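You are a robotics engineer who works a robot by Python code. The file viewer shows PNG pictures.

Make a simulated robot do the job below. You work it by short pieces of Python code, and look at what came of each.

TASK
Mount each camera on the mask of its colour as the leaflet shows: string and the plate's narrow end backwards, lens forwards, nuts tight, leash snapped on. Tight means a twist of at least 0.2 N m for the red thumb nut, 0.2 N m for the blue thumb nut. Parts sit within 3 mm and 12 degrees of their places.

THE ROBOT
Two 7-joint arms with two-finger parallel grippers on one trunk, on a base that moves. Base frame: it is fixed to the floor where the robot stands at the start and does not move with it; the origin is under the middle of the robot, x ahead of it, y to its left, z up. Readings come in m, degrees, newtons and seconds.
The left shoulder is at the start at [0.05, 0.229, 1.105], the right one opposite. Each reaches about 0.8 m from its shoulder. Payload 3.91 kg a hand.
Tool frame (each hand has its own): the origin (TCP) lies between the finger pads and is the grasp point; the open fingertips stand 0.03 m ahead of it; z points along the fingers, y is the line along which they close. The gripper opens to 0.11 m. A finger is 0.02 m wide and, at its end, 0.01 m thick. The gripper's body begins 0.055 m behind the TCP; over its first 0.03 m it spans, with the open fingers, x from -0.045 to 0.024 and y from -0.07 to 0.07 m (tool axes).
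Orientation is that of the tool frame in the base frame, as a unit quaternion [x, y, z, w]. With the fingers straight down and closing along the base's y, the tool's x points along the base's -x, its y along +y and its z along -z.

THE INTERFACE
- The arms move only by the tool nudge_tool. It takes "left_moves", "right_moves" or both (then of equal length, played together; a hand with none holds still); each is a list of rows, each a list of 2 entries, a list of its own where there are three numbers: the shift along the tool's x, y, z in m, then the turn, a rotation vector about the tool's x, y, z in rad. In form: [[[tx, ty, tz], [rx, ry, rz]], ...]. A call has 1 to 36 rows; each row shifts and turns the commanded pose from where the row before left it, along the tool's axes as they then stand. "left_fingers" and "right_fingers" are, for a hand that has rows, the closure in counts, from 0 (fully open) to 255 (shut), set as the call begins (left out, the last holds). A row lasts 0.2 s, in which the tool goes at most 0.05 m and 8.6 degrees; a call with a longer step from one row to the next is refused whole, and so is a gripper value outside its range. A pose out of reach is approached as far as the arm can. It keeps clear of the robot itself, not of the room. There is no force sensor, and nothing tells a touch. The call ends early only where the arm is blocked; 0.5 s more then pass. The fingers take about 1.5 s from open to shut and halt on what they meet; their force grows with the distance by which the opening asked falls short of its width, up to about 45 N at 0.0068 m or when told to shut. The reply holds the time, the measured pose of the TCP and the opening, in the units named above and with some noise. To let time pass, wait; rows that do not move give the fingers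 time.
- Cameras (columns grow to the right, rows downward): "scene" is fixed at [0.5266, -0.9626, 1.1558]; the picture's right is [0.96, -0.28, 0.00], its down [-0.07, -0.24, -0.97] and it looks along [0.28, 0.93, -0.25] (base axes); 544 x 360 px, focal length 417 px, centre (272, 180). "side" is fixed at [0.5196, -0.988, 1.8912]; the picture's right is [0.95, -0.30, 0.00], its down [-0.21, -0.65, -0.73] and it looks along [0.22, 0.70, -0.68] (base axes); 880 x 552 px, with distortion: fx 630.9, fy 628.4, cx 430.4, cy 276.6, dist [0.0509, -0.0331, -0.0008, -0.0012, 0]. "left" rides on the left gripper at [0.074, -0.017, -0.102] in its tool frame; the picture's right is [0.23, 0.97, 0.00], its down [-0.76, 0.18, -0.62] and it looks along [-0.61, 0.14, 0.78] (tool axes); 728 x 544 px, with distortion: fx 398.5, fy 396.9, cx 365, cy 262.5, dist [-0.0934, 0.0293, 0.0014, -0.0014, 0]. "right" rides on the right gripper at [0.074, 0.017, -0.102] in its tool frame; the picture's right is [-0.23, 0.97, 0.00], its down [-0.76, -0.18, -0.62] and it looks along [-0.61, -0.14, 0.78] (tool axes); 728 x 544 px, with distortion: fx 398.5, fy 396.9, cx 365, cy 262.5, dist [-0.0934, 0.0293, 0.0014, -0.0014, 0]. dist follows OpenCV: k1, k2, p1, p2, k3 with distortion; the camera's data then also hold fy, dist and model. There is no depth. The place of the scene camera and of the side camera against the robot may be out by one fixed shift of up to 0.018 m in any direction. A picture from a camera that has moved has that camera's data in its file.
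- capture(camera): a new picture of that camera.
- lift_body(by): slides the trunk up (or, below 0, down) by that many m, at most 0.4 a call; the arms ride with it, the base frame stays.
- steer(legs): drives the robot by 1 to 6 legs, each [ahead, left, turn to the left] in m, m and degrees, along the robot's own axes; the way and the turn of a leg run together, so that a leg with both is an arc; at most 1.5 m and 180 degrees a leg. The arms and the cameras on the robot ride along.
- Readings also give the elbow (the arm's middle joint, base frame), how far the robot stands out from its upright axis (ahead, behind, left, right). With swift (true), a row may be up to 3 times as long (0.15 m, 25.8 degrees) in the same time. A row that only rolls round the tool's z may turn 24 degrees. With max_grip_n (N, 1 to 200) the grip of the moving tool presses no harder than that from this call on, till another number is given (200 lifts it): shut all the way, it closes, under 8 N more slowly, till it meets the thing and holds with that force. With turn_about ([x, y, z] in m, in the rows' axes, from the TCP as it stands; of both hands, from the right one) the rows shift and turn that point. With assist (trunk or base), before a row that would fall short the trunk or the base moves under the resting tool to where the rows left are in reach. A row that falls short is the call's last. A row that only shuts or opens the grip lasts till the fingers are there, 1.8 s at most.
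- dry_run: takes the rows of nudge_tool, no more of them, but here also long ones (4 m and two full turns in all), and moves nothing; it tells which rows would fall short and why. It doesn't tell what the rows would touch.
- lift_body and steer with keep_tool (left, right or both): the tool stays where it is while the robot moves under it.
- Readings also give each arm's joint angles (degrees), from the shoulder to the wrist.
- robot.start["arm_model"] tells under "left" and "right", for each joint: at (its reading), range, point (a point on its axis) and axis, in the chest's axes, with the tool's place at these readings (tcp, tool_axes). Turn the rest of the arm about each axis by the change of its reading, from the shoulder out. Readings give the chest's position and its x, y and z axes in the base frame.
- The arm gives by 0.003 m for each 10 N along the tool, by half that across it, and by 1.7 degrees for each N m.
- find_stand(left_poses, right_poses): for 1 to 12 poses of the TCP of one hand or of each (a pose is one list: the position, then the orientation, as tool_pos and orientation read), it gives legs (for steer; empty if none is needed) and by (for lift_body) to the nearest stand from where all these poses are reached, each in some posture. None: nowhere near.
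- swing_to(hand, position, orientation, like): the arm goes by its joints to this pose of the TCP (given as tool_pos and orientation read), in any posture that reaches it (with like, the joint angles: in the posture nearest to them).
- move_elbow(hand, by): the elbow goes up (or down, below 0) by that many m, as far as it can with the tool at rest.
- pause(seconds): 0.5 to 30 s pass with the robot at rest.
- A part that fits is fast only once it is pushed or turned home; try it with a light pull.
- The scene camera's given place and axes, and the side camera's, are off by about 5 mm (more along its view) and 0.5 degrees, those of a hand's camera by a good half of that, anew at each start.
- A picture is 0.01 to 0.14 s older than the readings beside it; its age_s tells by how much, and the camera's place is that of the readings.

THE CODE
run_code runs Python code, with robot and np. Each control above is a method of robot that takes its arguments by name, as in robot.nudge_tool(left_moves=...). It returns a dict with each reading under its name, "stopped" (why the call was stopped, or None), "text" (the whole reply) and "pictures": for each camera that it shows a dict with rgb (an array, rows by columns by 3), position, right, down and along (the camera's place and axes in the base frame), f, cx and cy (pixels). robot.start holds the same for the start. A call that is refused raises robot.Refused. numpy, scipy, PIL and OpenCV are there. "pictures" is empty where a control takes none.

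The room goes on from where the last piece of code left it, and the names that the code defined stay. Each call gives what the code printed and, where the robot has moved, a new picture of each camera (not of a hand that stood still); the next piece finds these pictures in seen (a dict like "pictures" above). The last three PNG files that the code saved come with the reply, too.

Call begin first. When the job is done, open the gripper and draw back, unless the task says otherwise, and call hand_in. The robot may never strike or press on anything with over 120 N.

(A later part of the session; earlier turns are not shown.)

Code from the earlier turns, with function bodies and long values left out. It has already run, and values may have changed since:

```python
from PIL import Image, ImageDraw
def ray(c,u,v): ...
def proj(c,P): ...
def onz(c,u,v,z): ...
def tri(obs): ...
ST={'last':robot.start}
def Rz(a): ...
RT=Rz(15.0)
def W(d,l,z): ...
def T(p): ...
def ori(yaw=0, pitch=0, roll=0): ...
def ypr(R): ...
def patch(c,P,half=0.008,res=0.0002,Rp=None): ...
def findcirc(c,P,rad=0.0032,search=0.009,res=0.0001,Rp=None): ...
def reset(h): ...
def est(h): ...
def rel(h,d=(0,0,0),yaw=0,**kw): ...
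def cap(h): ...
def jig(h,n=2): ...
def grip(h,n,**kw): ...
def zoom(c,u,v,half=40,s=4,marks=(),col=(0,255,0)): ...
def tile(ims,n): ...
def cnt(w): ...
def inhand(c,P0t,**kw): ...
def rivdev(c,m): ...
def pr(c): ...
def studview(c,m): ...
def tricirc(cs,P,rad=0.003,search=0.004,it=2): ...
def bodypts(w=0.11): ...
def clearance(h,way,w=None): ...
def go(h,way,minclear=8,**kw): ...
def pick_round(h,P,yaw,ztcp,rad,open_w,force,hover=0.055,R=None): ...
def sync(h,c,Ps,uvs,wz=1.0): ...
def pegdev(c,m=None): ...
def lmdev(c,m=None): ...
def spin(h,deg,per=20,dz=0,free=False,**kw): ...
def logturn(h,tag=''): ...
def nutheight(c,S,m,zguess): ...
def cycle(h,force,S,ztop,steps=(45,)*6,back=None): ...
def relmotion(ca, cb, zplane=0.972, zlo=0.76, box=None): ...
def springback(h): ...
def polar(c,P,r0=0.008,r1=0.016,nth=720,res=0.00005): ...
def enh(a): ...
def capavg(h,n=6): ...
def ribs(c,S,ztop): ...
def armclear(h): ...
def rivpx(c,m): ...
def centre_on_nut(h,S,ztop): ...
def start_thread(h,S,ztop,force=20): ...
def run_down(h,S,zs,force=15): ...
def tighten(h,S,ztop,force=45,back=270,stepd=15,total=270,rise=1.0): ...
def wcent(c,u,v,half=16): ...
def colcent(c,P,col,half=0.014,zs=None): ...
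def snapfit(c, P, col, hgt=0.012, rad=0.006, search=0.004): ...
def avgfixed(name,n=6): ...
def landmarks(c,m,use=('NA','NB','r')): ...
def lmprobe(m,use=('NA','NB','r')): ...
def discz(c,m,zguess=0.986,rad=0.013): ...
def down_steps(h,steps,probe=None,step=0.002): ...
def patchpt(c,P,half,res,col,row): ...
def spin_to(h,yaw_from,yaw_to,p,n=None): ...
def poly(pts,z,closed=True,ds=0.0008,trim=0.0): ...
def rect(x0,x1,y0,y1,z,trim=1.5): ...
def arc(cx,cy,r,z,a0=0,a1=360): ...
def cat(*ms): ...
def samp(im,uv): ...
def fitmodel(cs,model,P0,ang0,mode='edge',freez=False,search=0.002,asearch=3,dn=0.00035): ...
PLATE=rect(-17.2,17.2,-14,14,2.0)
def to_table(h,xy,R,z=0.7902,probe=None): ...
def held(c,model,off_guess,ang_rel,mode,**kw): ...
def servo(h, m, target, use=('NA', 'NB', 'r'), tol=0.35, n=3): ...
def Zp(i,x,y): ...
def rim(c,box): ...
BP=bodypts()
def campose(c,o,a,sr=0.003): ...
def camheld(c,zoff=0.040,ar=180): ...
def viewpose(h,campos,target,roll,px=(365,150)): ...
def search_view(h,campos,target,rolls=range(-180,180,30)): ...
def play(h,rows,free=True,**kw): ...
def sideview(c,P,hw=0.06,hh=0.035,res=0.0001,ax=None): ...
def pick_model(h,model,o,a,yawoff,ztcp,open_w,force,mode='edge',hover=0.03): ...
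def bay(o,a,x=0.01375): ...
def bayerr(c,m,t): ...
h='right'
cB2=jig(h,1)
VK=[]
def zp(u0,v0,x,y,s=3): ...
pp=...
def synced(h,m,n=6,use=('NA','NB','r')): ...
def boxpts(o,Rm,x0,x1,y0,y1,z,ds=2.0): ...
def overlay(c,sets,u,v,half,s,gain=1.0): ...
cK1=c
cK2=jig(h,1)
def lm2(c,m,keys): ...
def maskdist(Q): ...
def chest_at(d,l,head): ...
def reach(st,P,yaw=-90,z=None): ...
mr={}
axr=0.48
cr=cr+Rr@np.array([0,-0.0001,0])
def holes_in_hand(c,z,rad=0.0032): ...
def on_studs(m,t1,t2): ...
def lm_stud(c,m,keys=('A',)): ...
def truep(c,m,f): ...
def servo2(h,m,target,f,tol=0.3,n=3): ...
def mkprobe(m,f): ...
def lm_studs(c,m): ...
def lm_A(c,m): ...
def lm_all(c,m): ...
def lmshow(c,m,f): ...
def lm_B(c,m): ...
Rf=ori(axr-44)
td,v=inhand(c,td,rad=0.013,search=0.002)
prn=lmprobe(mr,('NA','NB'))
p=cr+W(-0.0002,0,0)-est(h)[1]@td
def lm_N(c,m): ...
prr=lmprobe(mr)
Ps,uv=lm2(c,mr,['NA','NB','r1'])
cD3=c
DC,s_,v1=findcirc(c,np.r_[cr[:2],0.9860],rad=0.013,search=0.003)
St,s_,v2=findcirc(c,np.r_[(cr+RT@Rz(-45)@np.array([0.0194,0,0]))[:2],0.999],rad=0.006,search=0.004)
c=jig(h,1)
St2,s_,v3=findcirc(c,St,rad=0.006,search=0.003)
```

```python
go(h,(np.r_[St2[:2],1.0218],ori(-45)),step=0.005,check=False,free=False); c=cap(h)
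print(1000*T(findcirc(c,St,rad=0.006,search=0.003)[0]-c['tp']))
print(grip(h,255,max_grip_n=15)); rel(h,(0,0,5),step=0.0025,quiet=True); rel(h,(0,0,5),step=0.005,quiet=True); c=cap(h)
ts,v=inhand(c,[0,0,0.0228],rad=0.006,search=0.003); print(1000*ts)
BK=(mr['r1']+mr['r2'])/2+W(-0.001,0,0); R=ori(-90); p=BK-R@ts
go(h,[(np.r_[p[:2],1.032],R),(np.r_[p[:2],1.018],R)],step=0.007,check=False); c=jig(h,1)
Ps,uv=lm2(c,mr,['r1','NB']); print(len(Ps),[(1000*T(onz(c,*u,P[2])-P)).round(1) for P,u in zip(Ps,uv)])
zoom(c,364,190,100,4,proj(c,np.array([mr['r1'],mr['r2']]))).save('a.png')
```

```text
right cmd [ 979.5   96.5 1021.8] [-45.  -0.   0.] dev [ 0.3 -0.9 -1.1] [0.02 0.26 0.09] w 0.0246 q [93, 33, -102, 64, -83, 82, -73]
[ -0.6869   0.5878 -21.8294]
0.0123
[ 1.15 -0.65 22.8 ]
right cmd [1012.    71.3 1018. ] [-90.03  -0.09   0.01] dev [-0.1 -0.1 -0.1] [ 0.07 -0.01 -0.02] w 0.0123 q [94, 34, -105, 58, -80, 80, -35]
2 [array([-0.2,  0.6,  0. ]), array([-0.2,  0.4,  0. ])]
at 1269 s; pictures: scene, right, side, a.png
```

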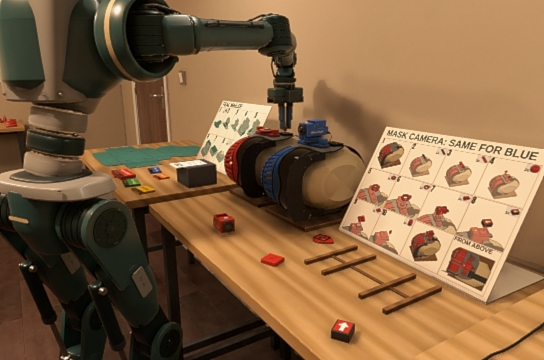

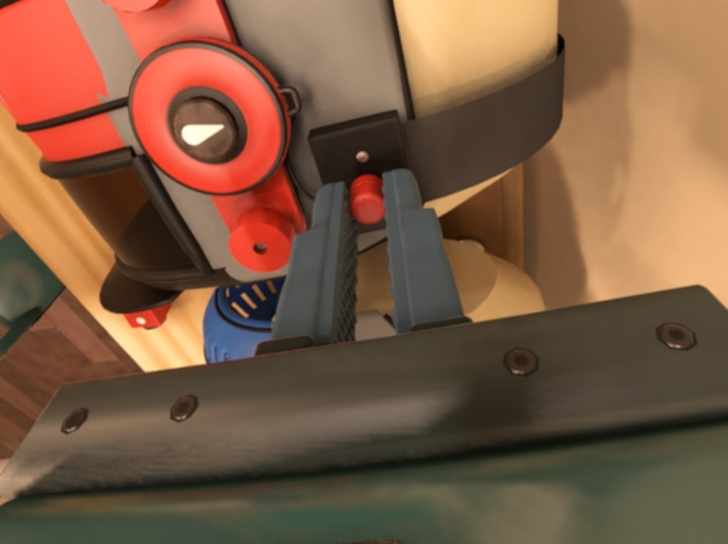

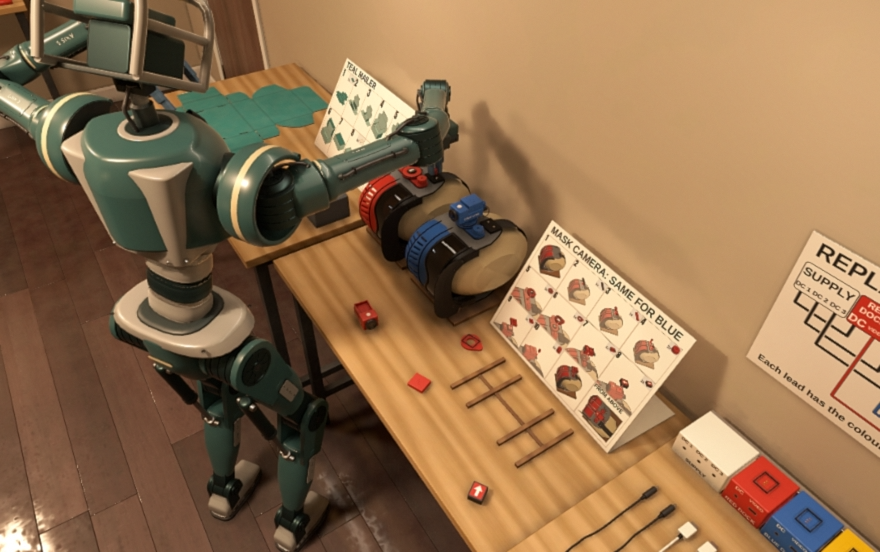

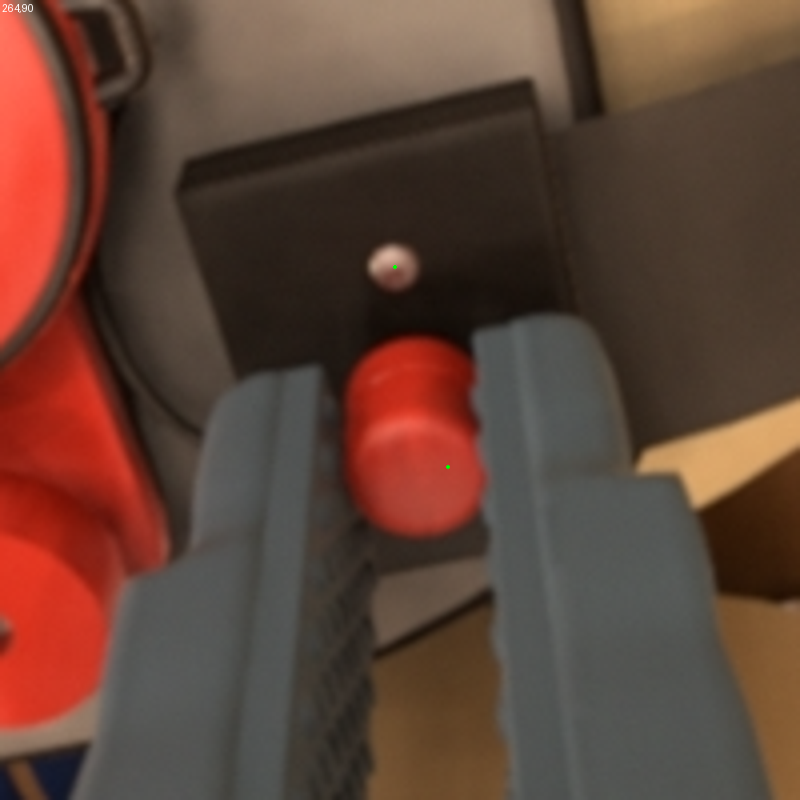

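```python
c=down_steps(h,[2.5,1.8,1,0.8,0.5])
print(grip(h,cnt(0.026))); rel(h,(0,0,16),step=0.004,quiet=True,free=False); reset(h); rel(h,(0,0,40),step=0.012,quiet=True); cS=jig(h,1)
Ps,uv=lm2(cS,mr,['r1','NB','NA']); sync(h,cS,Ps,uv)
SnR,s_,v=findcirc(cS,np.r_[BK[:2],0.9893],rad=0.006,search=0.003); print(T(SnR)); Image.fromarray(v).save('b.png')
go(h,[(W(0.96,0.07,1.12),ori(-90)),(W(0.80,-0.03,1.13),ori(-90)),(W(0.76,-0.30,1.08),ori(-60)),(W(0.80,-0.345,0.92),ori(-20))],step=0.035,fingers=cnt(0.075)); cP0=jig(h,1); print(armclear(h))
```

```text
z 1015.3 dev [0.4 0.1 0.5] rot [-0.12  0.04  0.03] w 0.0123 
z 1013.5 dev [ 0.7 -1.   0.3] rot [-0.12  0.04  0.03] w 0.0123 
z 1012.5 dev [ 0.9 -1.2  0.8] rot [-0.12  0.04  0.03] w 0.0123 
z 1011.7 dev [-0.1 -0.8 -0.7] rot [0.04 0.02 0.03] w 0.0123 
z 1011.2 dev [-0.1 -0.8 -0.2] rot [0.04 0.02 0.03] w 0.0123 
0.0258
sync [ 0.44 -0.9   0.22] res px [ 0.1 -0.3 -0.1  0.3]
[1.0121 0.0716 0.9893]
right cmd [ 799.9 -345.9  919.8] [-19.6    0.12  -0.33] dev [-0. -0. -0.] [-0.01 -0.    0.02] w 0.0755 q [93, 117, -119, 115, -103, 68, -127]
(array([ 0.558, -0.479,  1.228]), 155)
at 1282 s; pictures: scene, right, side, b.png
```

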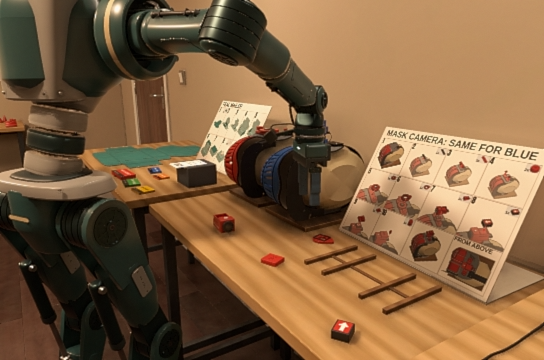

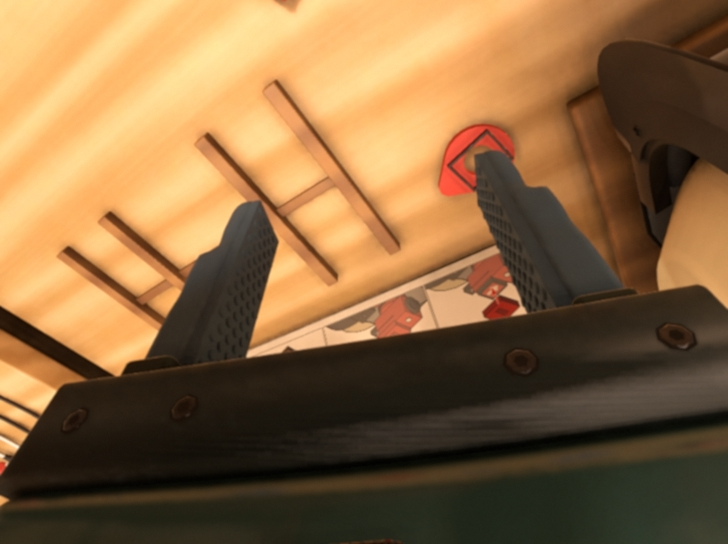

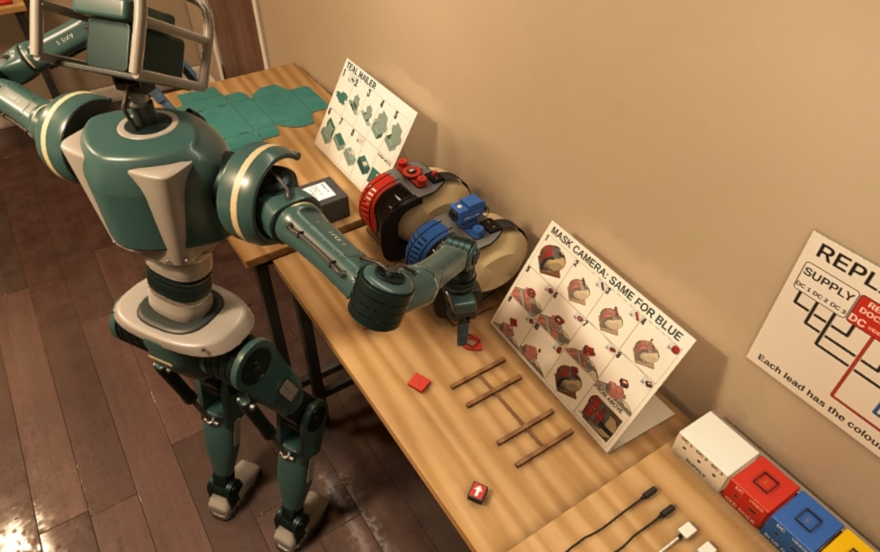

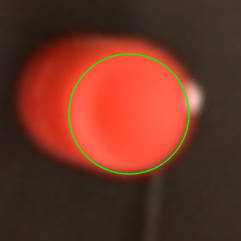

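```python
c=cP0; Pp=onz(c,478,155,0.7632); N=onz(c,441,192,0.7632); v=T(N-Pp); print(T(Pp),np.degrees(np.arctan2(v[1],v[0])))
print(BP*1000)
def posclear(p,R,w):
    F=np.array([[x,s*(w/2+y),z] for x in(-0.01,0.01) for s in(-1,1) for y,z in((0,0.03),(0.01,0.03),(0.018,-0.02))])
    return min(round(1000*maskdist((p+[0,0,dz]+BP@R.T)@RT).min()) for dz in(0,0.03,0.06,0.1)),min(round(1000*maskdist((p+[0,0,dz]+F@R.T)@RT).min()) for dz in(0,0.03,0.06,0.1))
for yaw in(0,5,180,185,90,95,-90): print(yaw,posclear(np.r_[Pp[:2],0.79]+W(0,-0.005 if yaw%180<45 else 0,0),ori(yaw),0.07 if yaw%180<45 else 0.058))
Image.fromarray(patch(VK[0] if 0 else c,Pp,0.05,0.0002)[0]).save('a.png')
```

```text
[ 0.8721 -0.3026  0.7632] -70.28954731594533
[[ -45.      -57.      -55.    ]
 [ -45.      -57.      -85.    ]
 [ -45.      -57.     -115.    ]
 [ -45.      -35.      -55.    ]
 [ -45.      -35.      -85.    ]
 [ -45.      -35.     -115.    ]
 [ -45.        0.      -55.    ]
 [ -45.        0.      -85.    ]
 [ -45.        0.     -115.    ]
 [ -45.       35.      -55.    ]
 [ -45.       35.      -85.    ]
 [ -45.       35.     -115.    ]
 [ -45.       57.      -55.    ]
 [ -45.       57.      -85.    ]
 [ -45.       57.     -115.    ]
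 [ -10.      -57.      -55.    ]
 [ -10.      -57.      -85.    ]
 [ -10.      -57.     -115.    ]
 [ -10.      -35.      -55.    ]
 [ -10.      -35.      -85.    ]
 [ -10.      -35.     -115.    ]
 [ -10.        0.      -55.    ]
 [ -10.        0.      -85.    ]
 [ -10.        0.     -115.    ]
 [ -10.       35.      -55.    ]
 [ -10.       35.      -85.    ]
 [ -10.       35.     -115.    ]
 [ -10.       57.      -55.    ]
 [ -10.       57.      -85.    ]
 [ -10.       57.     -115.    ]
 [  24.      -57.      -55.    ]
 [  24.      -57.      -85.    ]
 [  24.      -57.     -115.    ]
 [  24.      -35.      -55.    ]
 [  24.      -35.      -85.    ]
 [  24.      -35.     -115.    ]
 [  24.        0.      -55.    ]
 [  24.        0.      -85.    ]
 [  24.        0.     -115.    ]
 [  24.       35.      -55.    ]
 [  24.       35.      -85.    ]
 [  24.       35.     -115.    ]
 [  24.       57.      -55.    ]
 [  24.       57.      -85.    ]
 [  24.       57.     -115.    ]
 [  60.       -8.      -85.    ]
 [  60.       -8.     -135.    ]
 [  60.       42.      -85.    ]
 [  60.       42.     -135.    ]
 [ 110.       -8.      -85.    ]
 [ 110.       -8.     -135.    ]
 [ 110.       42.      -85.    ]
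 [ 110.       42.     -135.    ]
 [  45.        0.     -150.    ]
 [  45.        0.     -200.    ]
 [  31.8198   31.8198 -150.    ]
 [  31.8198   31.8198 -200.    ]
 [   0.       45.     -150.    ]
 [   0.       45.     -200.    ]
 [ -31.8198   31.8198 -150.    ]
 [ -31.8198   31.8198 -200.    ]
 [ -45.        0.     -150.    ]
 [ -45.        0.     -200.    ]
 [ -31.8198  -31.8198 -150.    ]
 [ -31.8198  -31.8198 -200.    ]
 [  -0.      -45.     -150.    ]
 [  -0.      -45.     -200.    ]
 [  31.8198  -31.8198 -150.    ]
 [  31.8198  -31.8198 -200.    ]]
0 (3, 7)
5 (-1, 6)
180 (3, 7)
185 (1, 6)
90 (10, 31)
95 (5, 30)
-90 (-47, 31)
at 1282 s; pictures: a.png
```

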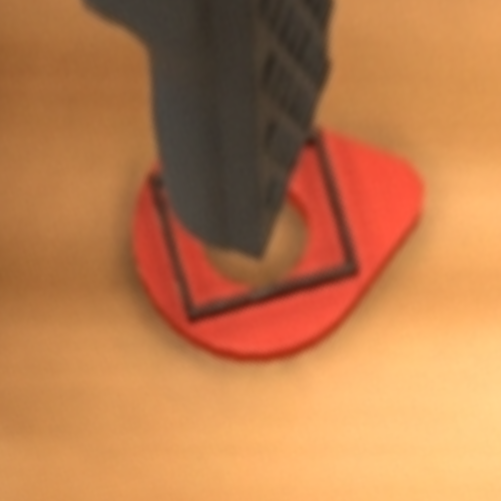

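```python
go(h,(W(0.85,-0.345,0.885),ori(25)),step=0.02); cP1=jig(h,1); print(armclear(h))
op,ap,vs=fitmodel([cP1],PLATE,W(0.872,-0.3046,0.7632),-73,'ridge',search=0.003,asearch=6); print(T(op),ap); tile(vs,2).save('a.png')
```

```text
right cmd [ 849.6 -344.5  884.5] [24.93 -0.06  0.02] dev [-0.8  0.9 -1. ] [-0.    0.05 -0.05] w 0.0755 q [78, 103, -114, 102, -96, 55, -172]
(array([ 0.636, -0.457,  1.253]), 111)
[ 0.8743 -0.3033  0.7632] -73.87280300545125
at 1285 s; pictures: scene, right, side, a.png
```

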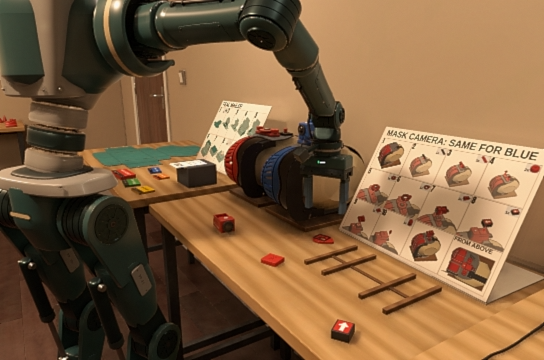

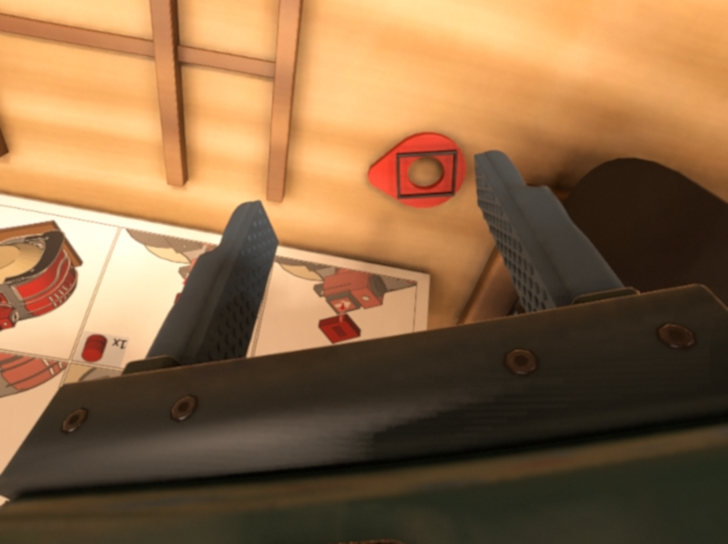

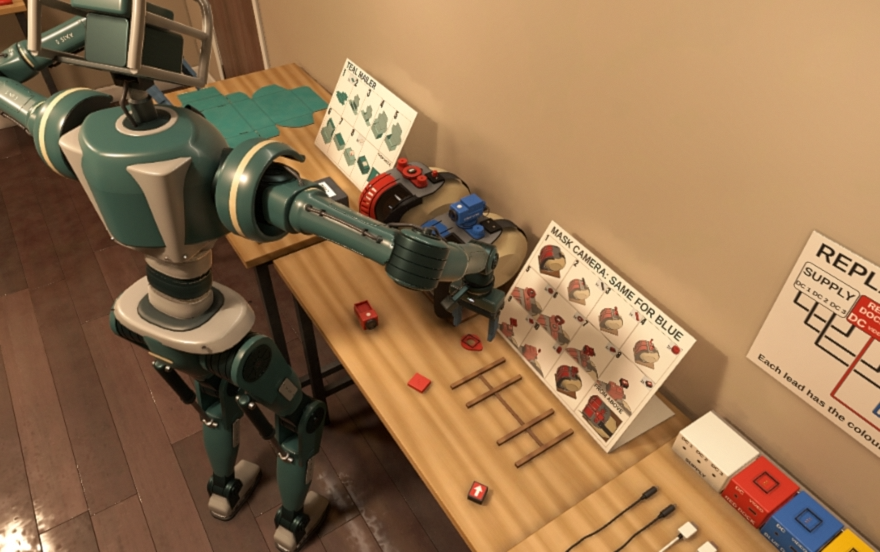

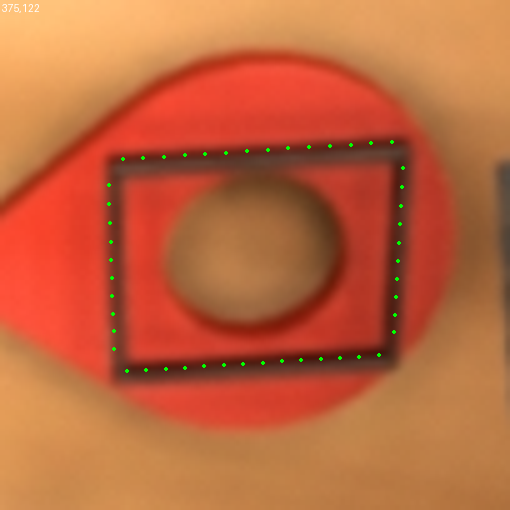

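```python
def visor_pts(l):
    th=np.radians(np.arange(90,271,6)); return np.array([W(0.92+0.108*np.cos(t),l,0.865+0.095*np.sin(t)) for t in th])
ims=[]
for c_ in(cP0,cK2,cK1,cB2):
    S_=[(visor_pts(-0.248),'lime'),(visor_pts(-0.233),'yellow'),(visor_pts(-0.218),'cyan')]
    u=proj(c_,W(0.86,-0.233,0.89))[0]; ims.append(overlay(c_,S_,*u,110,3,1.5))
tile(ims,2).save('a.png')
```

```text
at 1285 s; pictures: a.png
```

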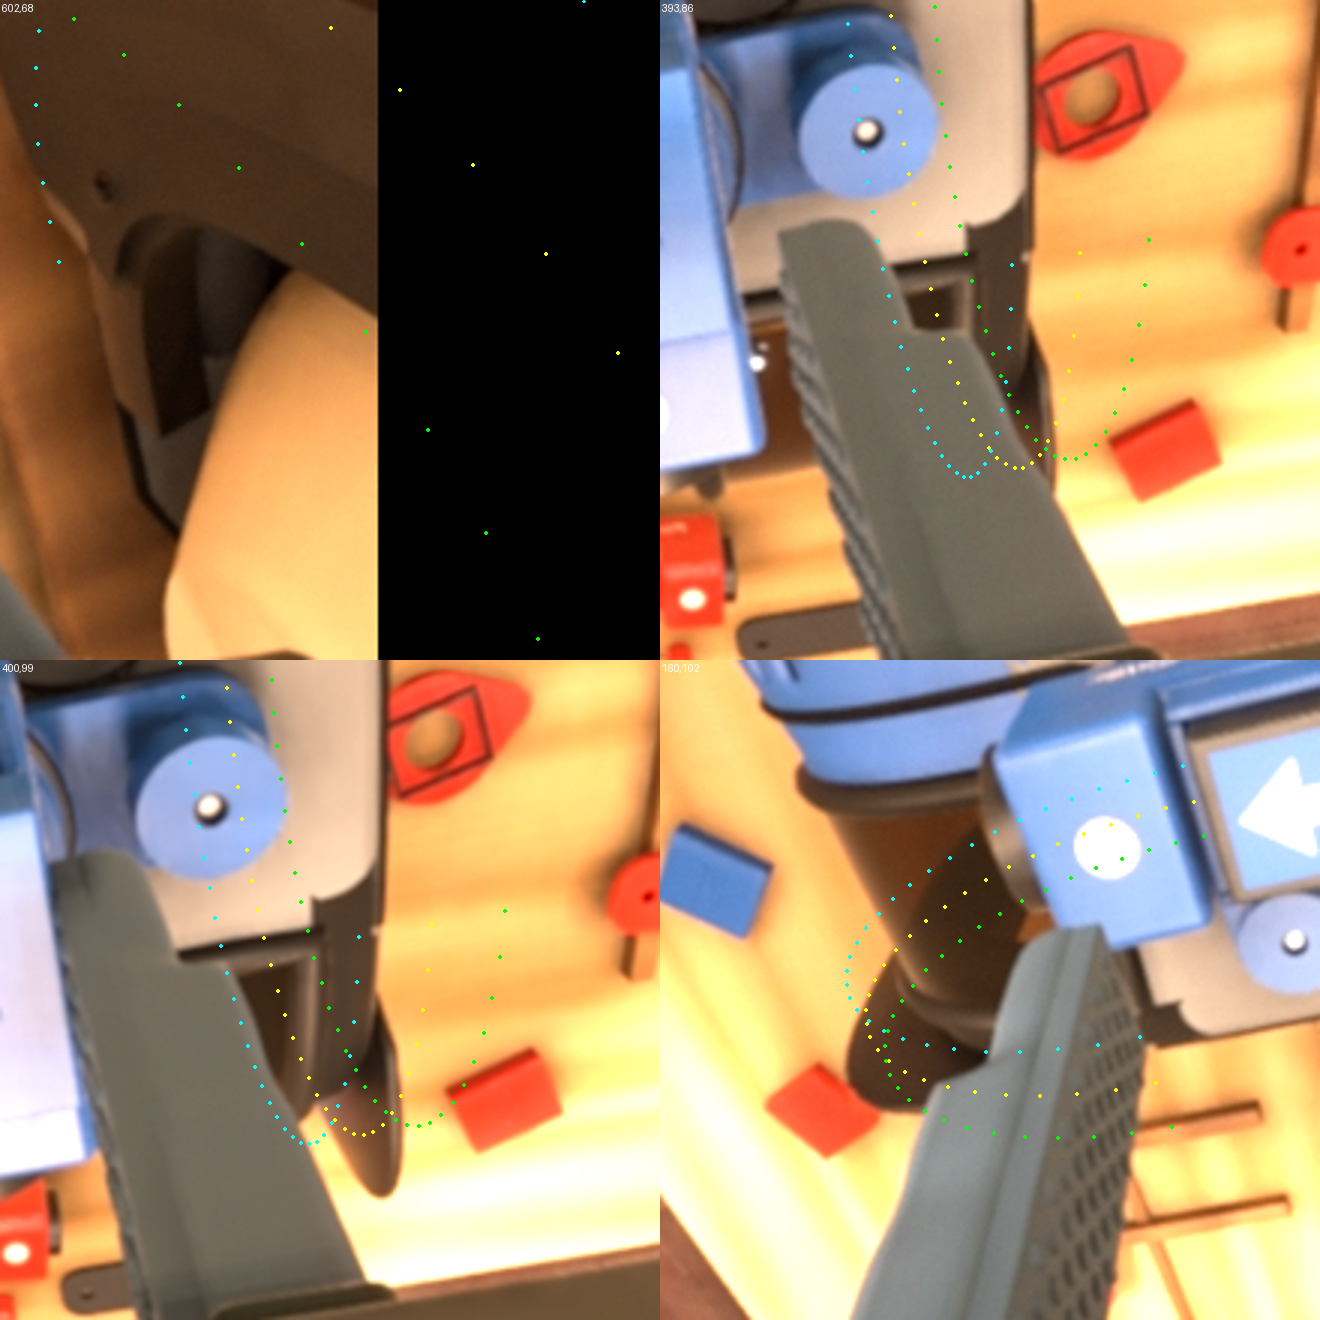

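```python
P,e=tri([(cK1,527,277),(cB2,224,242)]); print(T(P),e)
# silhouettes on candidate planes
def onl(c,u,v,l):
    r_=ray(c,u,v); o_=c['position']; n_=RT[:,1]; return T(o_+r_*((l-o_@n_)/(r_@n_)))
for l in(-0.225,-0.235,-0.245):
    print(l,'cP0',[onl(cP0,u,v,l)[[0,2]].round(3).tolist() for u,v in[(598,65),(615,42),(660,45),(615,125),(637,130)]])
    print(l,'cP1',[onl(cP1,u,v,l)[[0,2]].round(3).tolist() for u,v in[(565,203),(590,170),(625,158),(680,172),(720,200)]])
    print(l,'cB2',[onl(cB2,u,v,l)[[0,2]].round(3).tolist() for u,v in[(238,198),(226,220),(222,236),(232,250),(248,252)]])
```

```text
[ 0.8242 -0.2322  0.934 ] [3.3, 2.9]
-0.225 cP0 [[0.844, 0.789], [0.826, 0.816], [0.82, 0.853], [0.883, 0.791], [0.875, 0.818]]
-0.225 cP1 [[0.865, 0.788], [0.841, 0.793], [0.825, 0.812], [0.816, 0.845], [0.816, 0.867]]
-0.225 cB2 [[0.822, 0.862], [0.821, 0.903], [0.826, 0.931], [0.842, 0.957], [0.859, 0.964]]
-0.235 cP0 [[0.831, 0.817], [0.815, 0.84], [0.81, 0.873], [0.865, 0.819], [0.858, 0.842]]
-0.235 cP1 [[0.858, 0.802], [0.836, 0.807], [0.822, 0.825], [0.813, 0.855], [0.813, 0.876]]
-0.235 cB2 [[0.812, 0.84], [0.811, 0.884], [0.815, 0.913], [0.833, 0.941], [0.851, 0.949]]
-0.245 cP0 [[0.819, 0.844], [0.805, 0.865], [0.8, 0.893], [0.848, 0.846], [0.842, 0.866]]
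-0.245 cP1 [[0.852, 0.817], [0.832, 0.821], [0.818, 0.837], [0.811, 0.865], [0.811, 0.884]]
-0.245 cB2 [[0.802, 0.819], [0.8, 0.865], [0.805, 0.896], [0.824, 0.925], [0.843, 0.934]]
at 1285 s; pictures: none, as the robot has not moved
```

```python
R=ori(-270)
for yaw in(84,87,90,93): print(yaw,posclear(np.r_[op[:2],0.79]+W(0,-0.002,0),ori(yaw),0.058))
go(h,(W(0.76,-0.42,0.93),ori(15)),step=0.025); spin(h,285,22); reset(h) if 0 else None
print(ypr(est(h)[1]),ST['last']['right_joint angles'])
R=ori(88); pp=op+W(0,-0.002,0)
go(h,[(W(0.84,-0.36,0.87),R),(np.r_[pp[:2],0.83],R)],step=0.015,fingers=cnt(0.060)); c=jig(h,1); print(armclear(h))
op2,ap2,vs=fitmodel([c],PLATE,op,ap,'ridge',search=0.002); print(T(op2),ap2); tile(vs,2).save('a.png')
```

```text
84 (7, 29)
87 (9, 29)
90 (12, 29)
93 (9, 28)
NOT MOVED: right hand would fall short: row 2 (row 2: joint 7 at its end (1 is at the shoulder); short by 0.055 m and 4.0 degrees; another posture of the arm reaches the last pose; with assist the robot looks for a place from which the rows are in reach)
Traceback (most recent call last):
  File "code199", line 3, in <module>
    go(h,(W(0.76,-0.42,0.93),ori(15)),step=0.025); spin(h,285,22); reset(h) if 0 else None
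    ~~^^^^^^^^^^^^^^^^^^^^^^^^^^^^^^^^^^^^^^^^^^^
  File "code40", line 8, in go
    return _go(h,way,**kw)
  File "code18", line 35, in go
    if 'every row' not in t: print('NOT MOVED:',t); raise RuntimeError('unreachable')
                                                    ^^^^^^^^^^^^^^^^^^^^^^^^^^^^^^^^^
RuntimeError: unreachable
at 1285 s; pictures: scene, side
```

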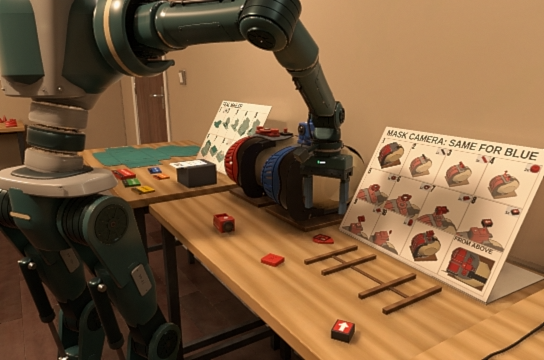

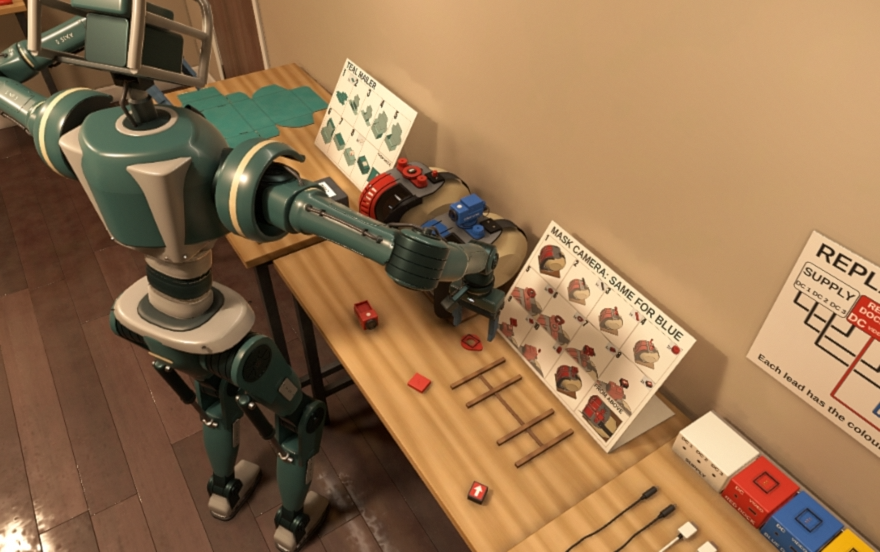

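```python
go(h,(W(0.76,-0.42,0.93),ori(-30)),step=0.025); spin(h,240,22)
print(ypr(est(h)[1]),ST['last']['right_joint angles'])
R=ori(90); pp=op+W(0,-0.002,0)
go(h,[(W(0.84,-0.36,0.87),R),(np.r_[pp[:2],0.83],R)],step=0.015,fingers=cnt(0.060)); c=jig(h,1); print(armclear(h))
op2,ap2,vs=fitmodel([c],PLATE,op,ap,'ridge',search=0.002); print(T(op2),ap2); tile(vs,2).save('a.png')
```

```text
right cmd [ 760.6 -419.9  930.1] [-29.95  -0.03   0.24] dev [0.5 0.1 0.1] [ 0.09 -0.04  0.02] w 0.0755 q [74, 125, -110, 112, -94, 56, -132]
[90.0481  0.2234 -0.0926] [81.3, 127.2, -112.7, 112.3, -96.3, 60.5, 107.5]
right cmd [ 873.5 -304.6  828.7] [89.95  0.11  0.22] dev [-0.1  0.1 -0.2] [ 0.    0.01 -0.  ] w 0.0594 q [79, 88, -125, 94, -94, 45, 129]
(array([ 0.698, -0.424,  1.232]), 39)
[ 0.8744 -0.3028  0.7632] -74.18116561205389
at 1294 s; pictures: scene, right, side, a.png
```

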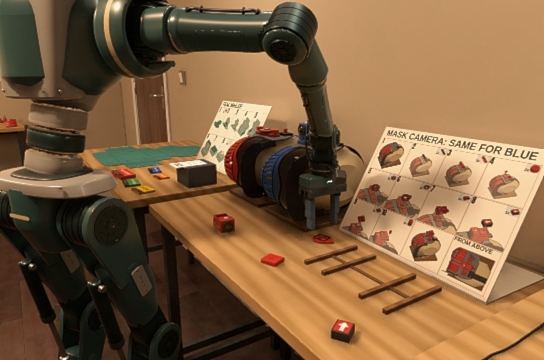

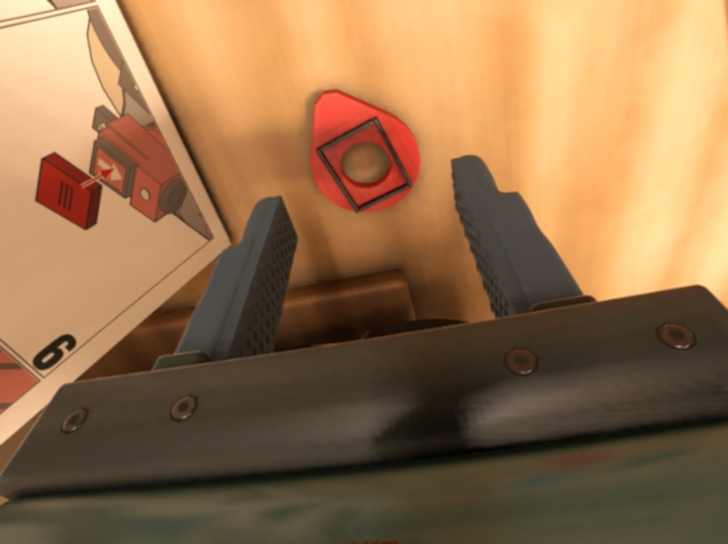

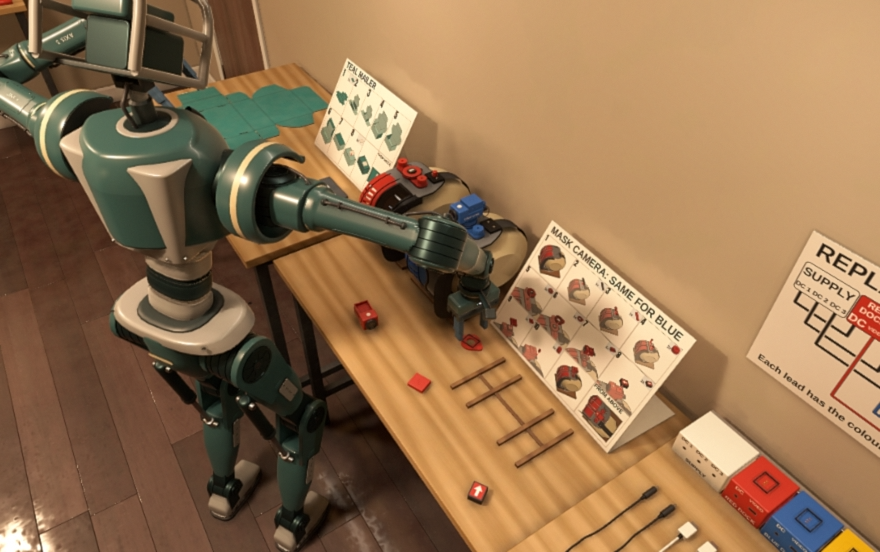

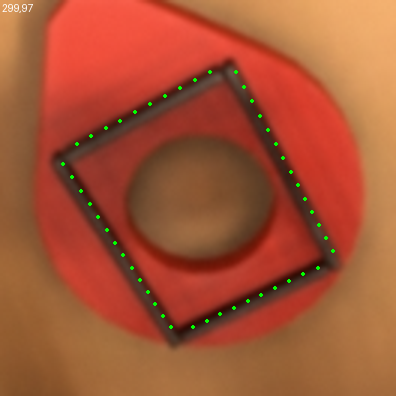

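```python
pp=op2+W(0,-0.002,0)
go(h,(np.r_[pp[:2],0.805],R),step=0.006,check=False); print(armclear(h))
to_table(h,pp,R); print(armclear(h))
print(grip(h,255,max_grip_n=25)); rel(h,(0,0,5),step=0.0025,quiet=True); rel(h,(0,-4,20),step=0.008,quiet=True); rel(h,(-20,-25,15),step=0.01,quiet=True); c=cap(h)
tp_,ap_,vs=held(c,PLATE,[-0.002,0,0.027],-164.2,'ridge'); tile(vs,2).save('a.png')
```

```text
right cmd [ 874.7 -304.9  804.6] [89.99  0.02  0.05] dev [ 1.  -0.1 -1.6] [ 0.09  0.19 -0.04] w 0.0594 q [76, 84, -126, 90, -92, 40, 128]
(array([ 0.715, -0.41 ,  1.225]), 22)
right cmd [ 874.4 -304.8  790.2] [90. -0.  0.] dev [-1.5 -0.1 -0.4] [-0.18 -0.14  0.11] w 0.0594 q [74, 82, -127, 88, -92, 37, 130]
(array([ 0.721, -0.404,  1.22 ]), 14)
0.0467
in hand [-2.31  0.16 27.  ] angle -164.16
at 1303 s; pictures: scene, right, side, a.png
```

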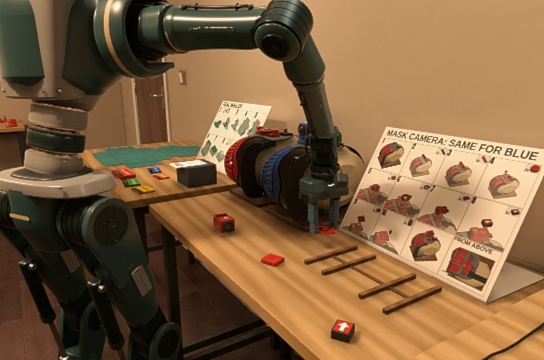

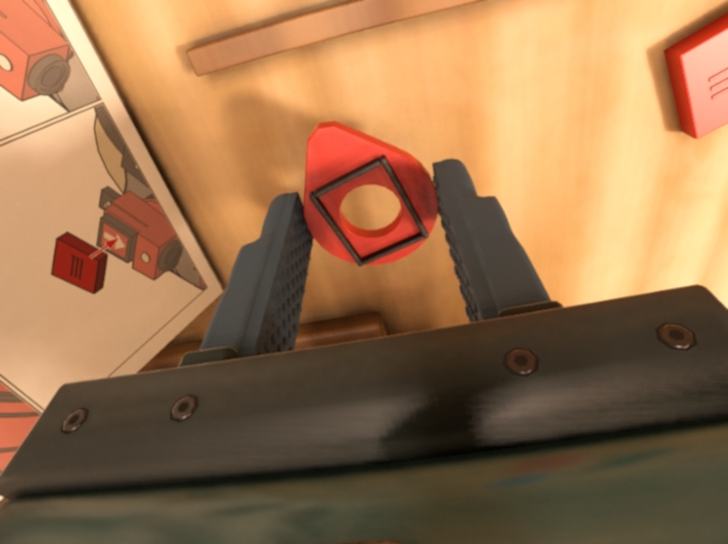

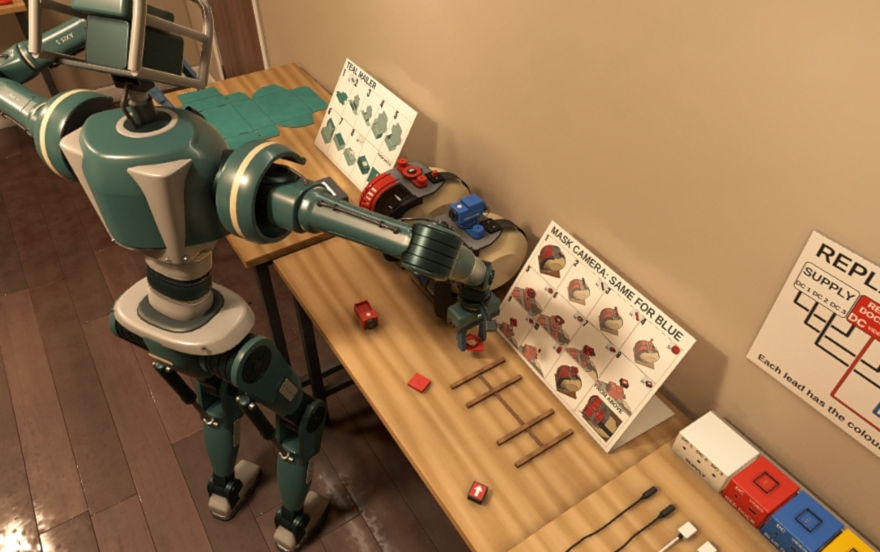

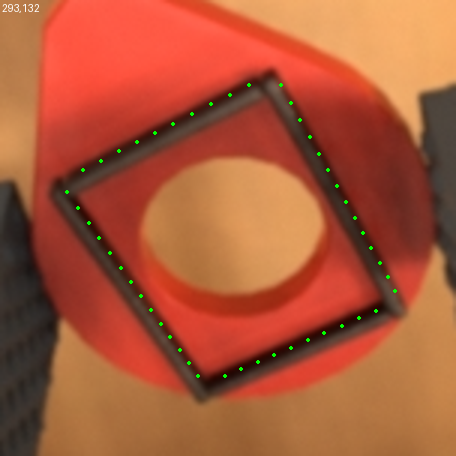

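```python
R=ori(144); p=W(0.685,-0.455,0)-R@tp_
go(h,[(W(0.80,-0.39,0.85),ori(100)),(np.r_[p[:2],0.84],R),(np.r_[p[:2],0.80],R)],step=0.02); print(armclear(h))
to_table(h,p,R,z=0.7906); print(grip(h,cnt(0.058)))
rel(h,(0,0,10),step=0.004,quiet=True,free=False); reset(h); rel(h,(0,0,25),step=0.012,quiet=True)
op=W(0.685,-0.455,0.7632); ap=144-164.16
R=ori(ap-90); pp=op+RT@Rz(ap)@np.array([0.0053,0,0])
go(h,(np.r_[pp[:2],0.822],R),step=0.01,fingers=cnt(0.072)); c=jig(h,1)
op,ap,vs=fitmodel([c],PLATE,op,ap,'ridge',search=0.003); print(T(op),ap); tile(vs,2).save('a.png')
```

```text
right cmd [ 686.9 -456.6  798.4] [144.02  -0.26  -0.14] dev [-0.  -0.1 -0.6] [-0.01 -0.07  0.  ] w 0.0467 q [66, 110, -139, 100, -95, 18, 58]
(array([ 0.594, -0.472,  1.273]), 209)
right cmd [ 687.  -456.2  790.6] [144.  -0.   0.] dev [-0.4  0.1  0.8] [ 0.   -0.26 -0.09] w 0.0467 q [52, 104, -132, 99, -91, 10, 60]
0.0578
right cmd [ 689.5 -456.6  821.5] [-110.33   -0.07   -0.07] dev [-0.3  0.1 -0.3] [ 0.01  0.01 -0.03] w 0.0718 q [52, 111, -127, 103, -89, 17, -52]
[ 0.6867 -0.4551  0.7632] -19.99346217354495
at 1317 s; pictures: scene, right, side, a.png
```

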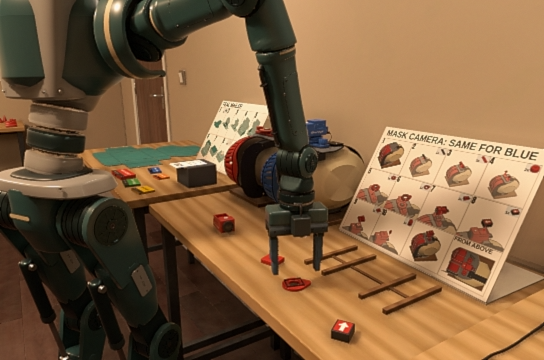

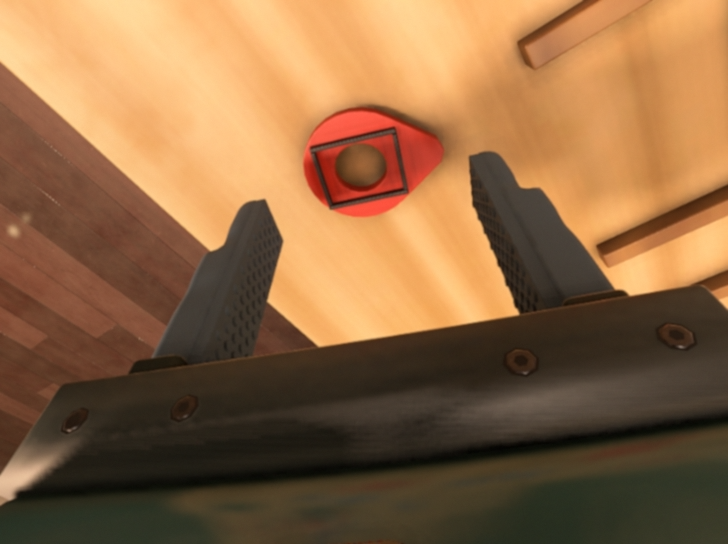

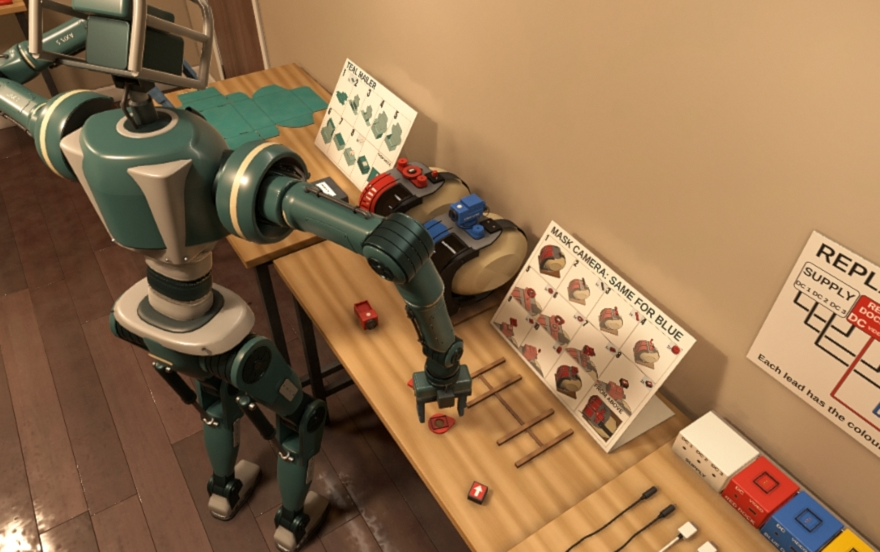

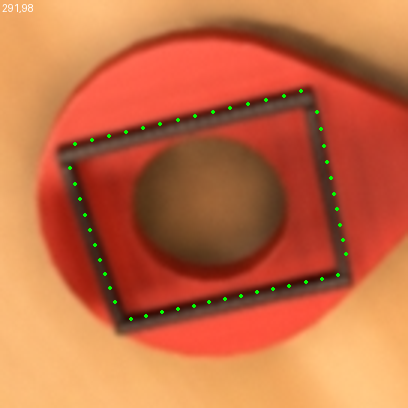

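```python
R=ori(ap-90); pp=op+RT@Rz(ap)@np.array([0.0053,0,0])
go(h,(np.r_[pp[:2],0.800],R),step=0.008,check=False); c=jig(h,1)
op,ap,vs=fitmodel([c],PLATE,op,ap,'ridge',search=0.002); print(T(op),ap)
R=ori(ap-90); pp=op+RT@Rz(ap)@np.array([0.0053,0,0])
to_table(h,pp,R); print(grip(h,255,max_grip_n=30)); rel(h,(0,0,5),step=0.0025,quiet=True); rel(h,(0,0,30),step=0.01,quiet=True); c=jig(h,1)
tp_,ap_,vs=held(c,PLATE,[0,-0.0053,0.027],90,'ridge'); tile(vs,2).save('a.png')
```

```text
right cmd [ 691.7 -457.   800.1] [-109.98    0.06   -0.03] dev [-0.1 -0.4  0.4] [-0.21  0.2   0.04] w 0.0718 q [52, 106, -129, 100, -90, 14, -49]
[ 0.6855 -0.4561  0.7632] -19.7096949532268
right cmd [ 690.5 -457.8  790.2] [-109.71   -0.      0.  ] dev [0.3 0.  0.7] [-0.    0.26  0.17] w 0.0718 q [52, 104, -131, 98, -87, 11, -51]
0.0576
in hand [ 0.86 -5.38 27.  ] angle 89.17
at 1327 s; pictures: scene, right, side, a.png
```

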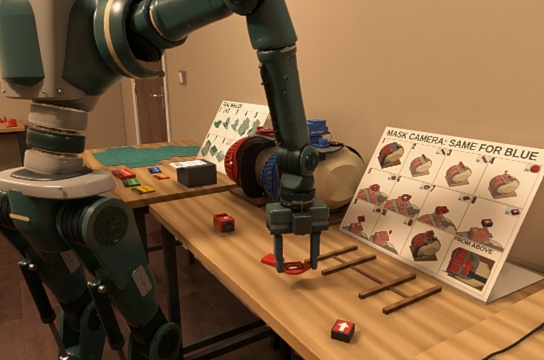

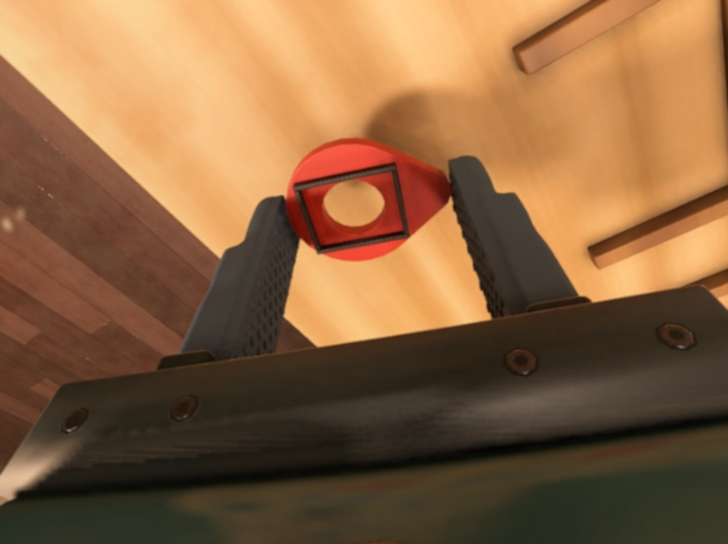

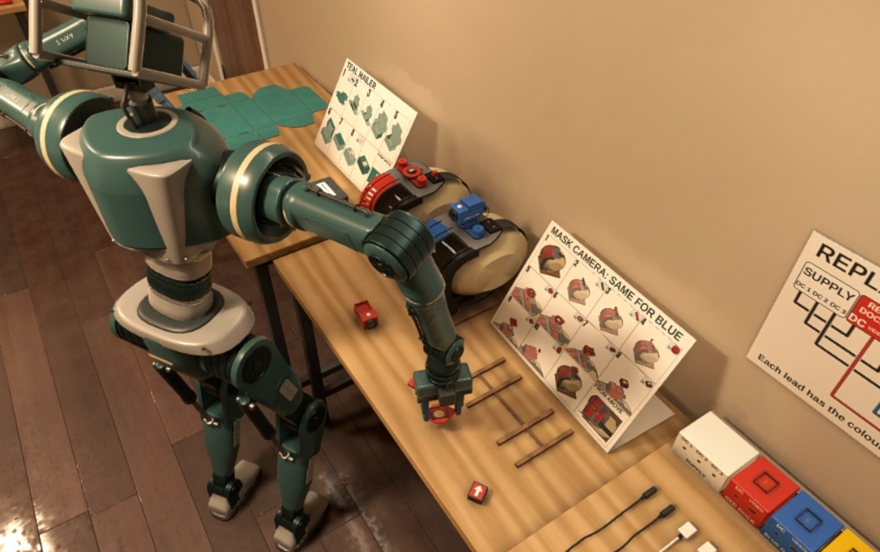

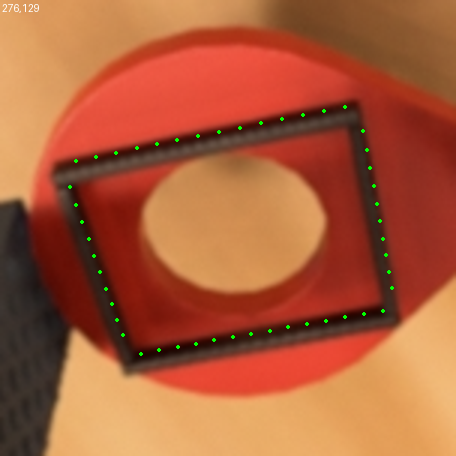

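```python
DC,e,vs=tricirc([cD3,cS],np.r_[cr[:2],0.986],rad=0.013,search=0.003); print(1000*T(DC-cr),e)
Rf=ori(axr+0.2-ap_); p=DC-Rf@tp_
go(h,[(W(0.72,-0.42,0.93),ori(-100)),(W(0.76,-0.33,1.10),ori(-90)),(W(0.78,-0.08,1.13),ori(-90)),(W(0.90,0.06,1.12),ori(-90)),(np.r_[p[:2],1.08],Rf),(np.r_[p[:2],1.032],Rf)],step=0.028); print(armclear(h)); c=jig(h,1)
tp2,ap2_,vs=held(c,PLATE,tp_,ap_,'ridge',search=0.001)
Ps,uv=landmarks(c,mr); print(len(Ps)); tile(vs+[zoom(c,*u,15,6,[u]) for u in uv],4).save('a.png')
```

```text
[-0.5122 -0.5967 -3.2615] [0.5, 0.5]
right cmd [ 970.7  109.1 1032. ] [-88.49  -0.     0.  ] dev [ 1.8 -0.4  0.5] [ 0.14 -0.18 -0.41] w 0.0576 q [81, 32, -79, 65, -100, 92, -27]
(array([ 0.823, -0.152,  1.211]), 119)
in hand [ 0.87 -5.4  27.  ] angle 89.3
3
at 1337 s; pictures: scene, right, side, a.png
```

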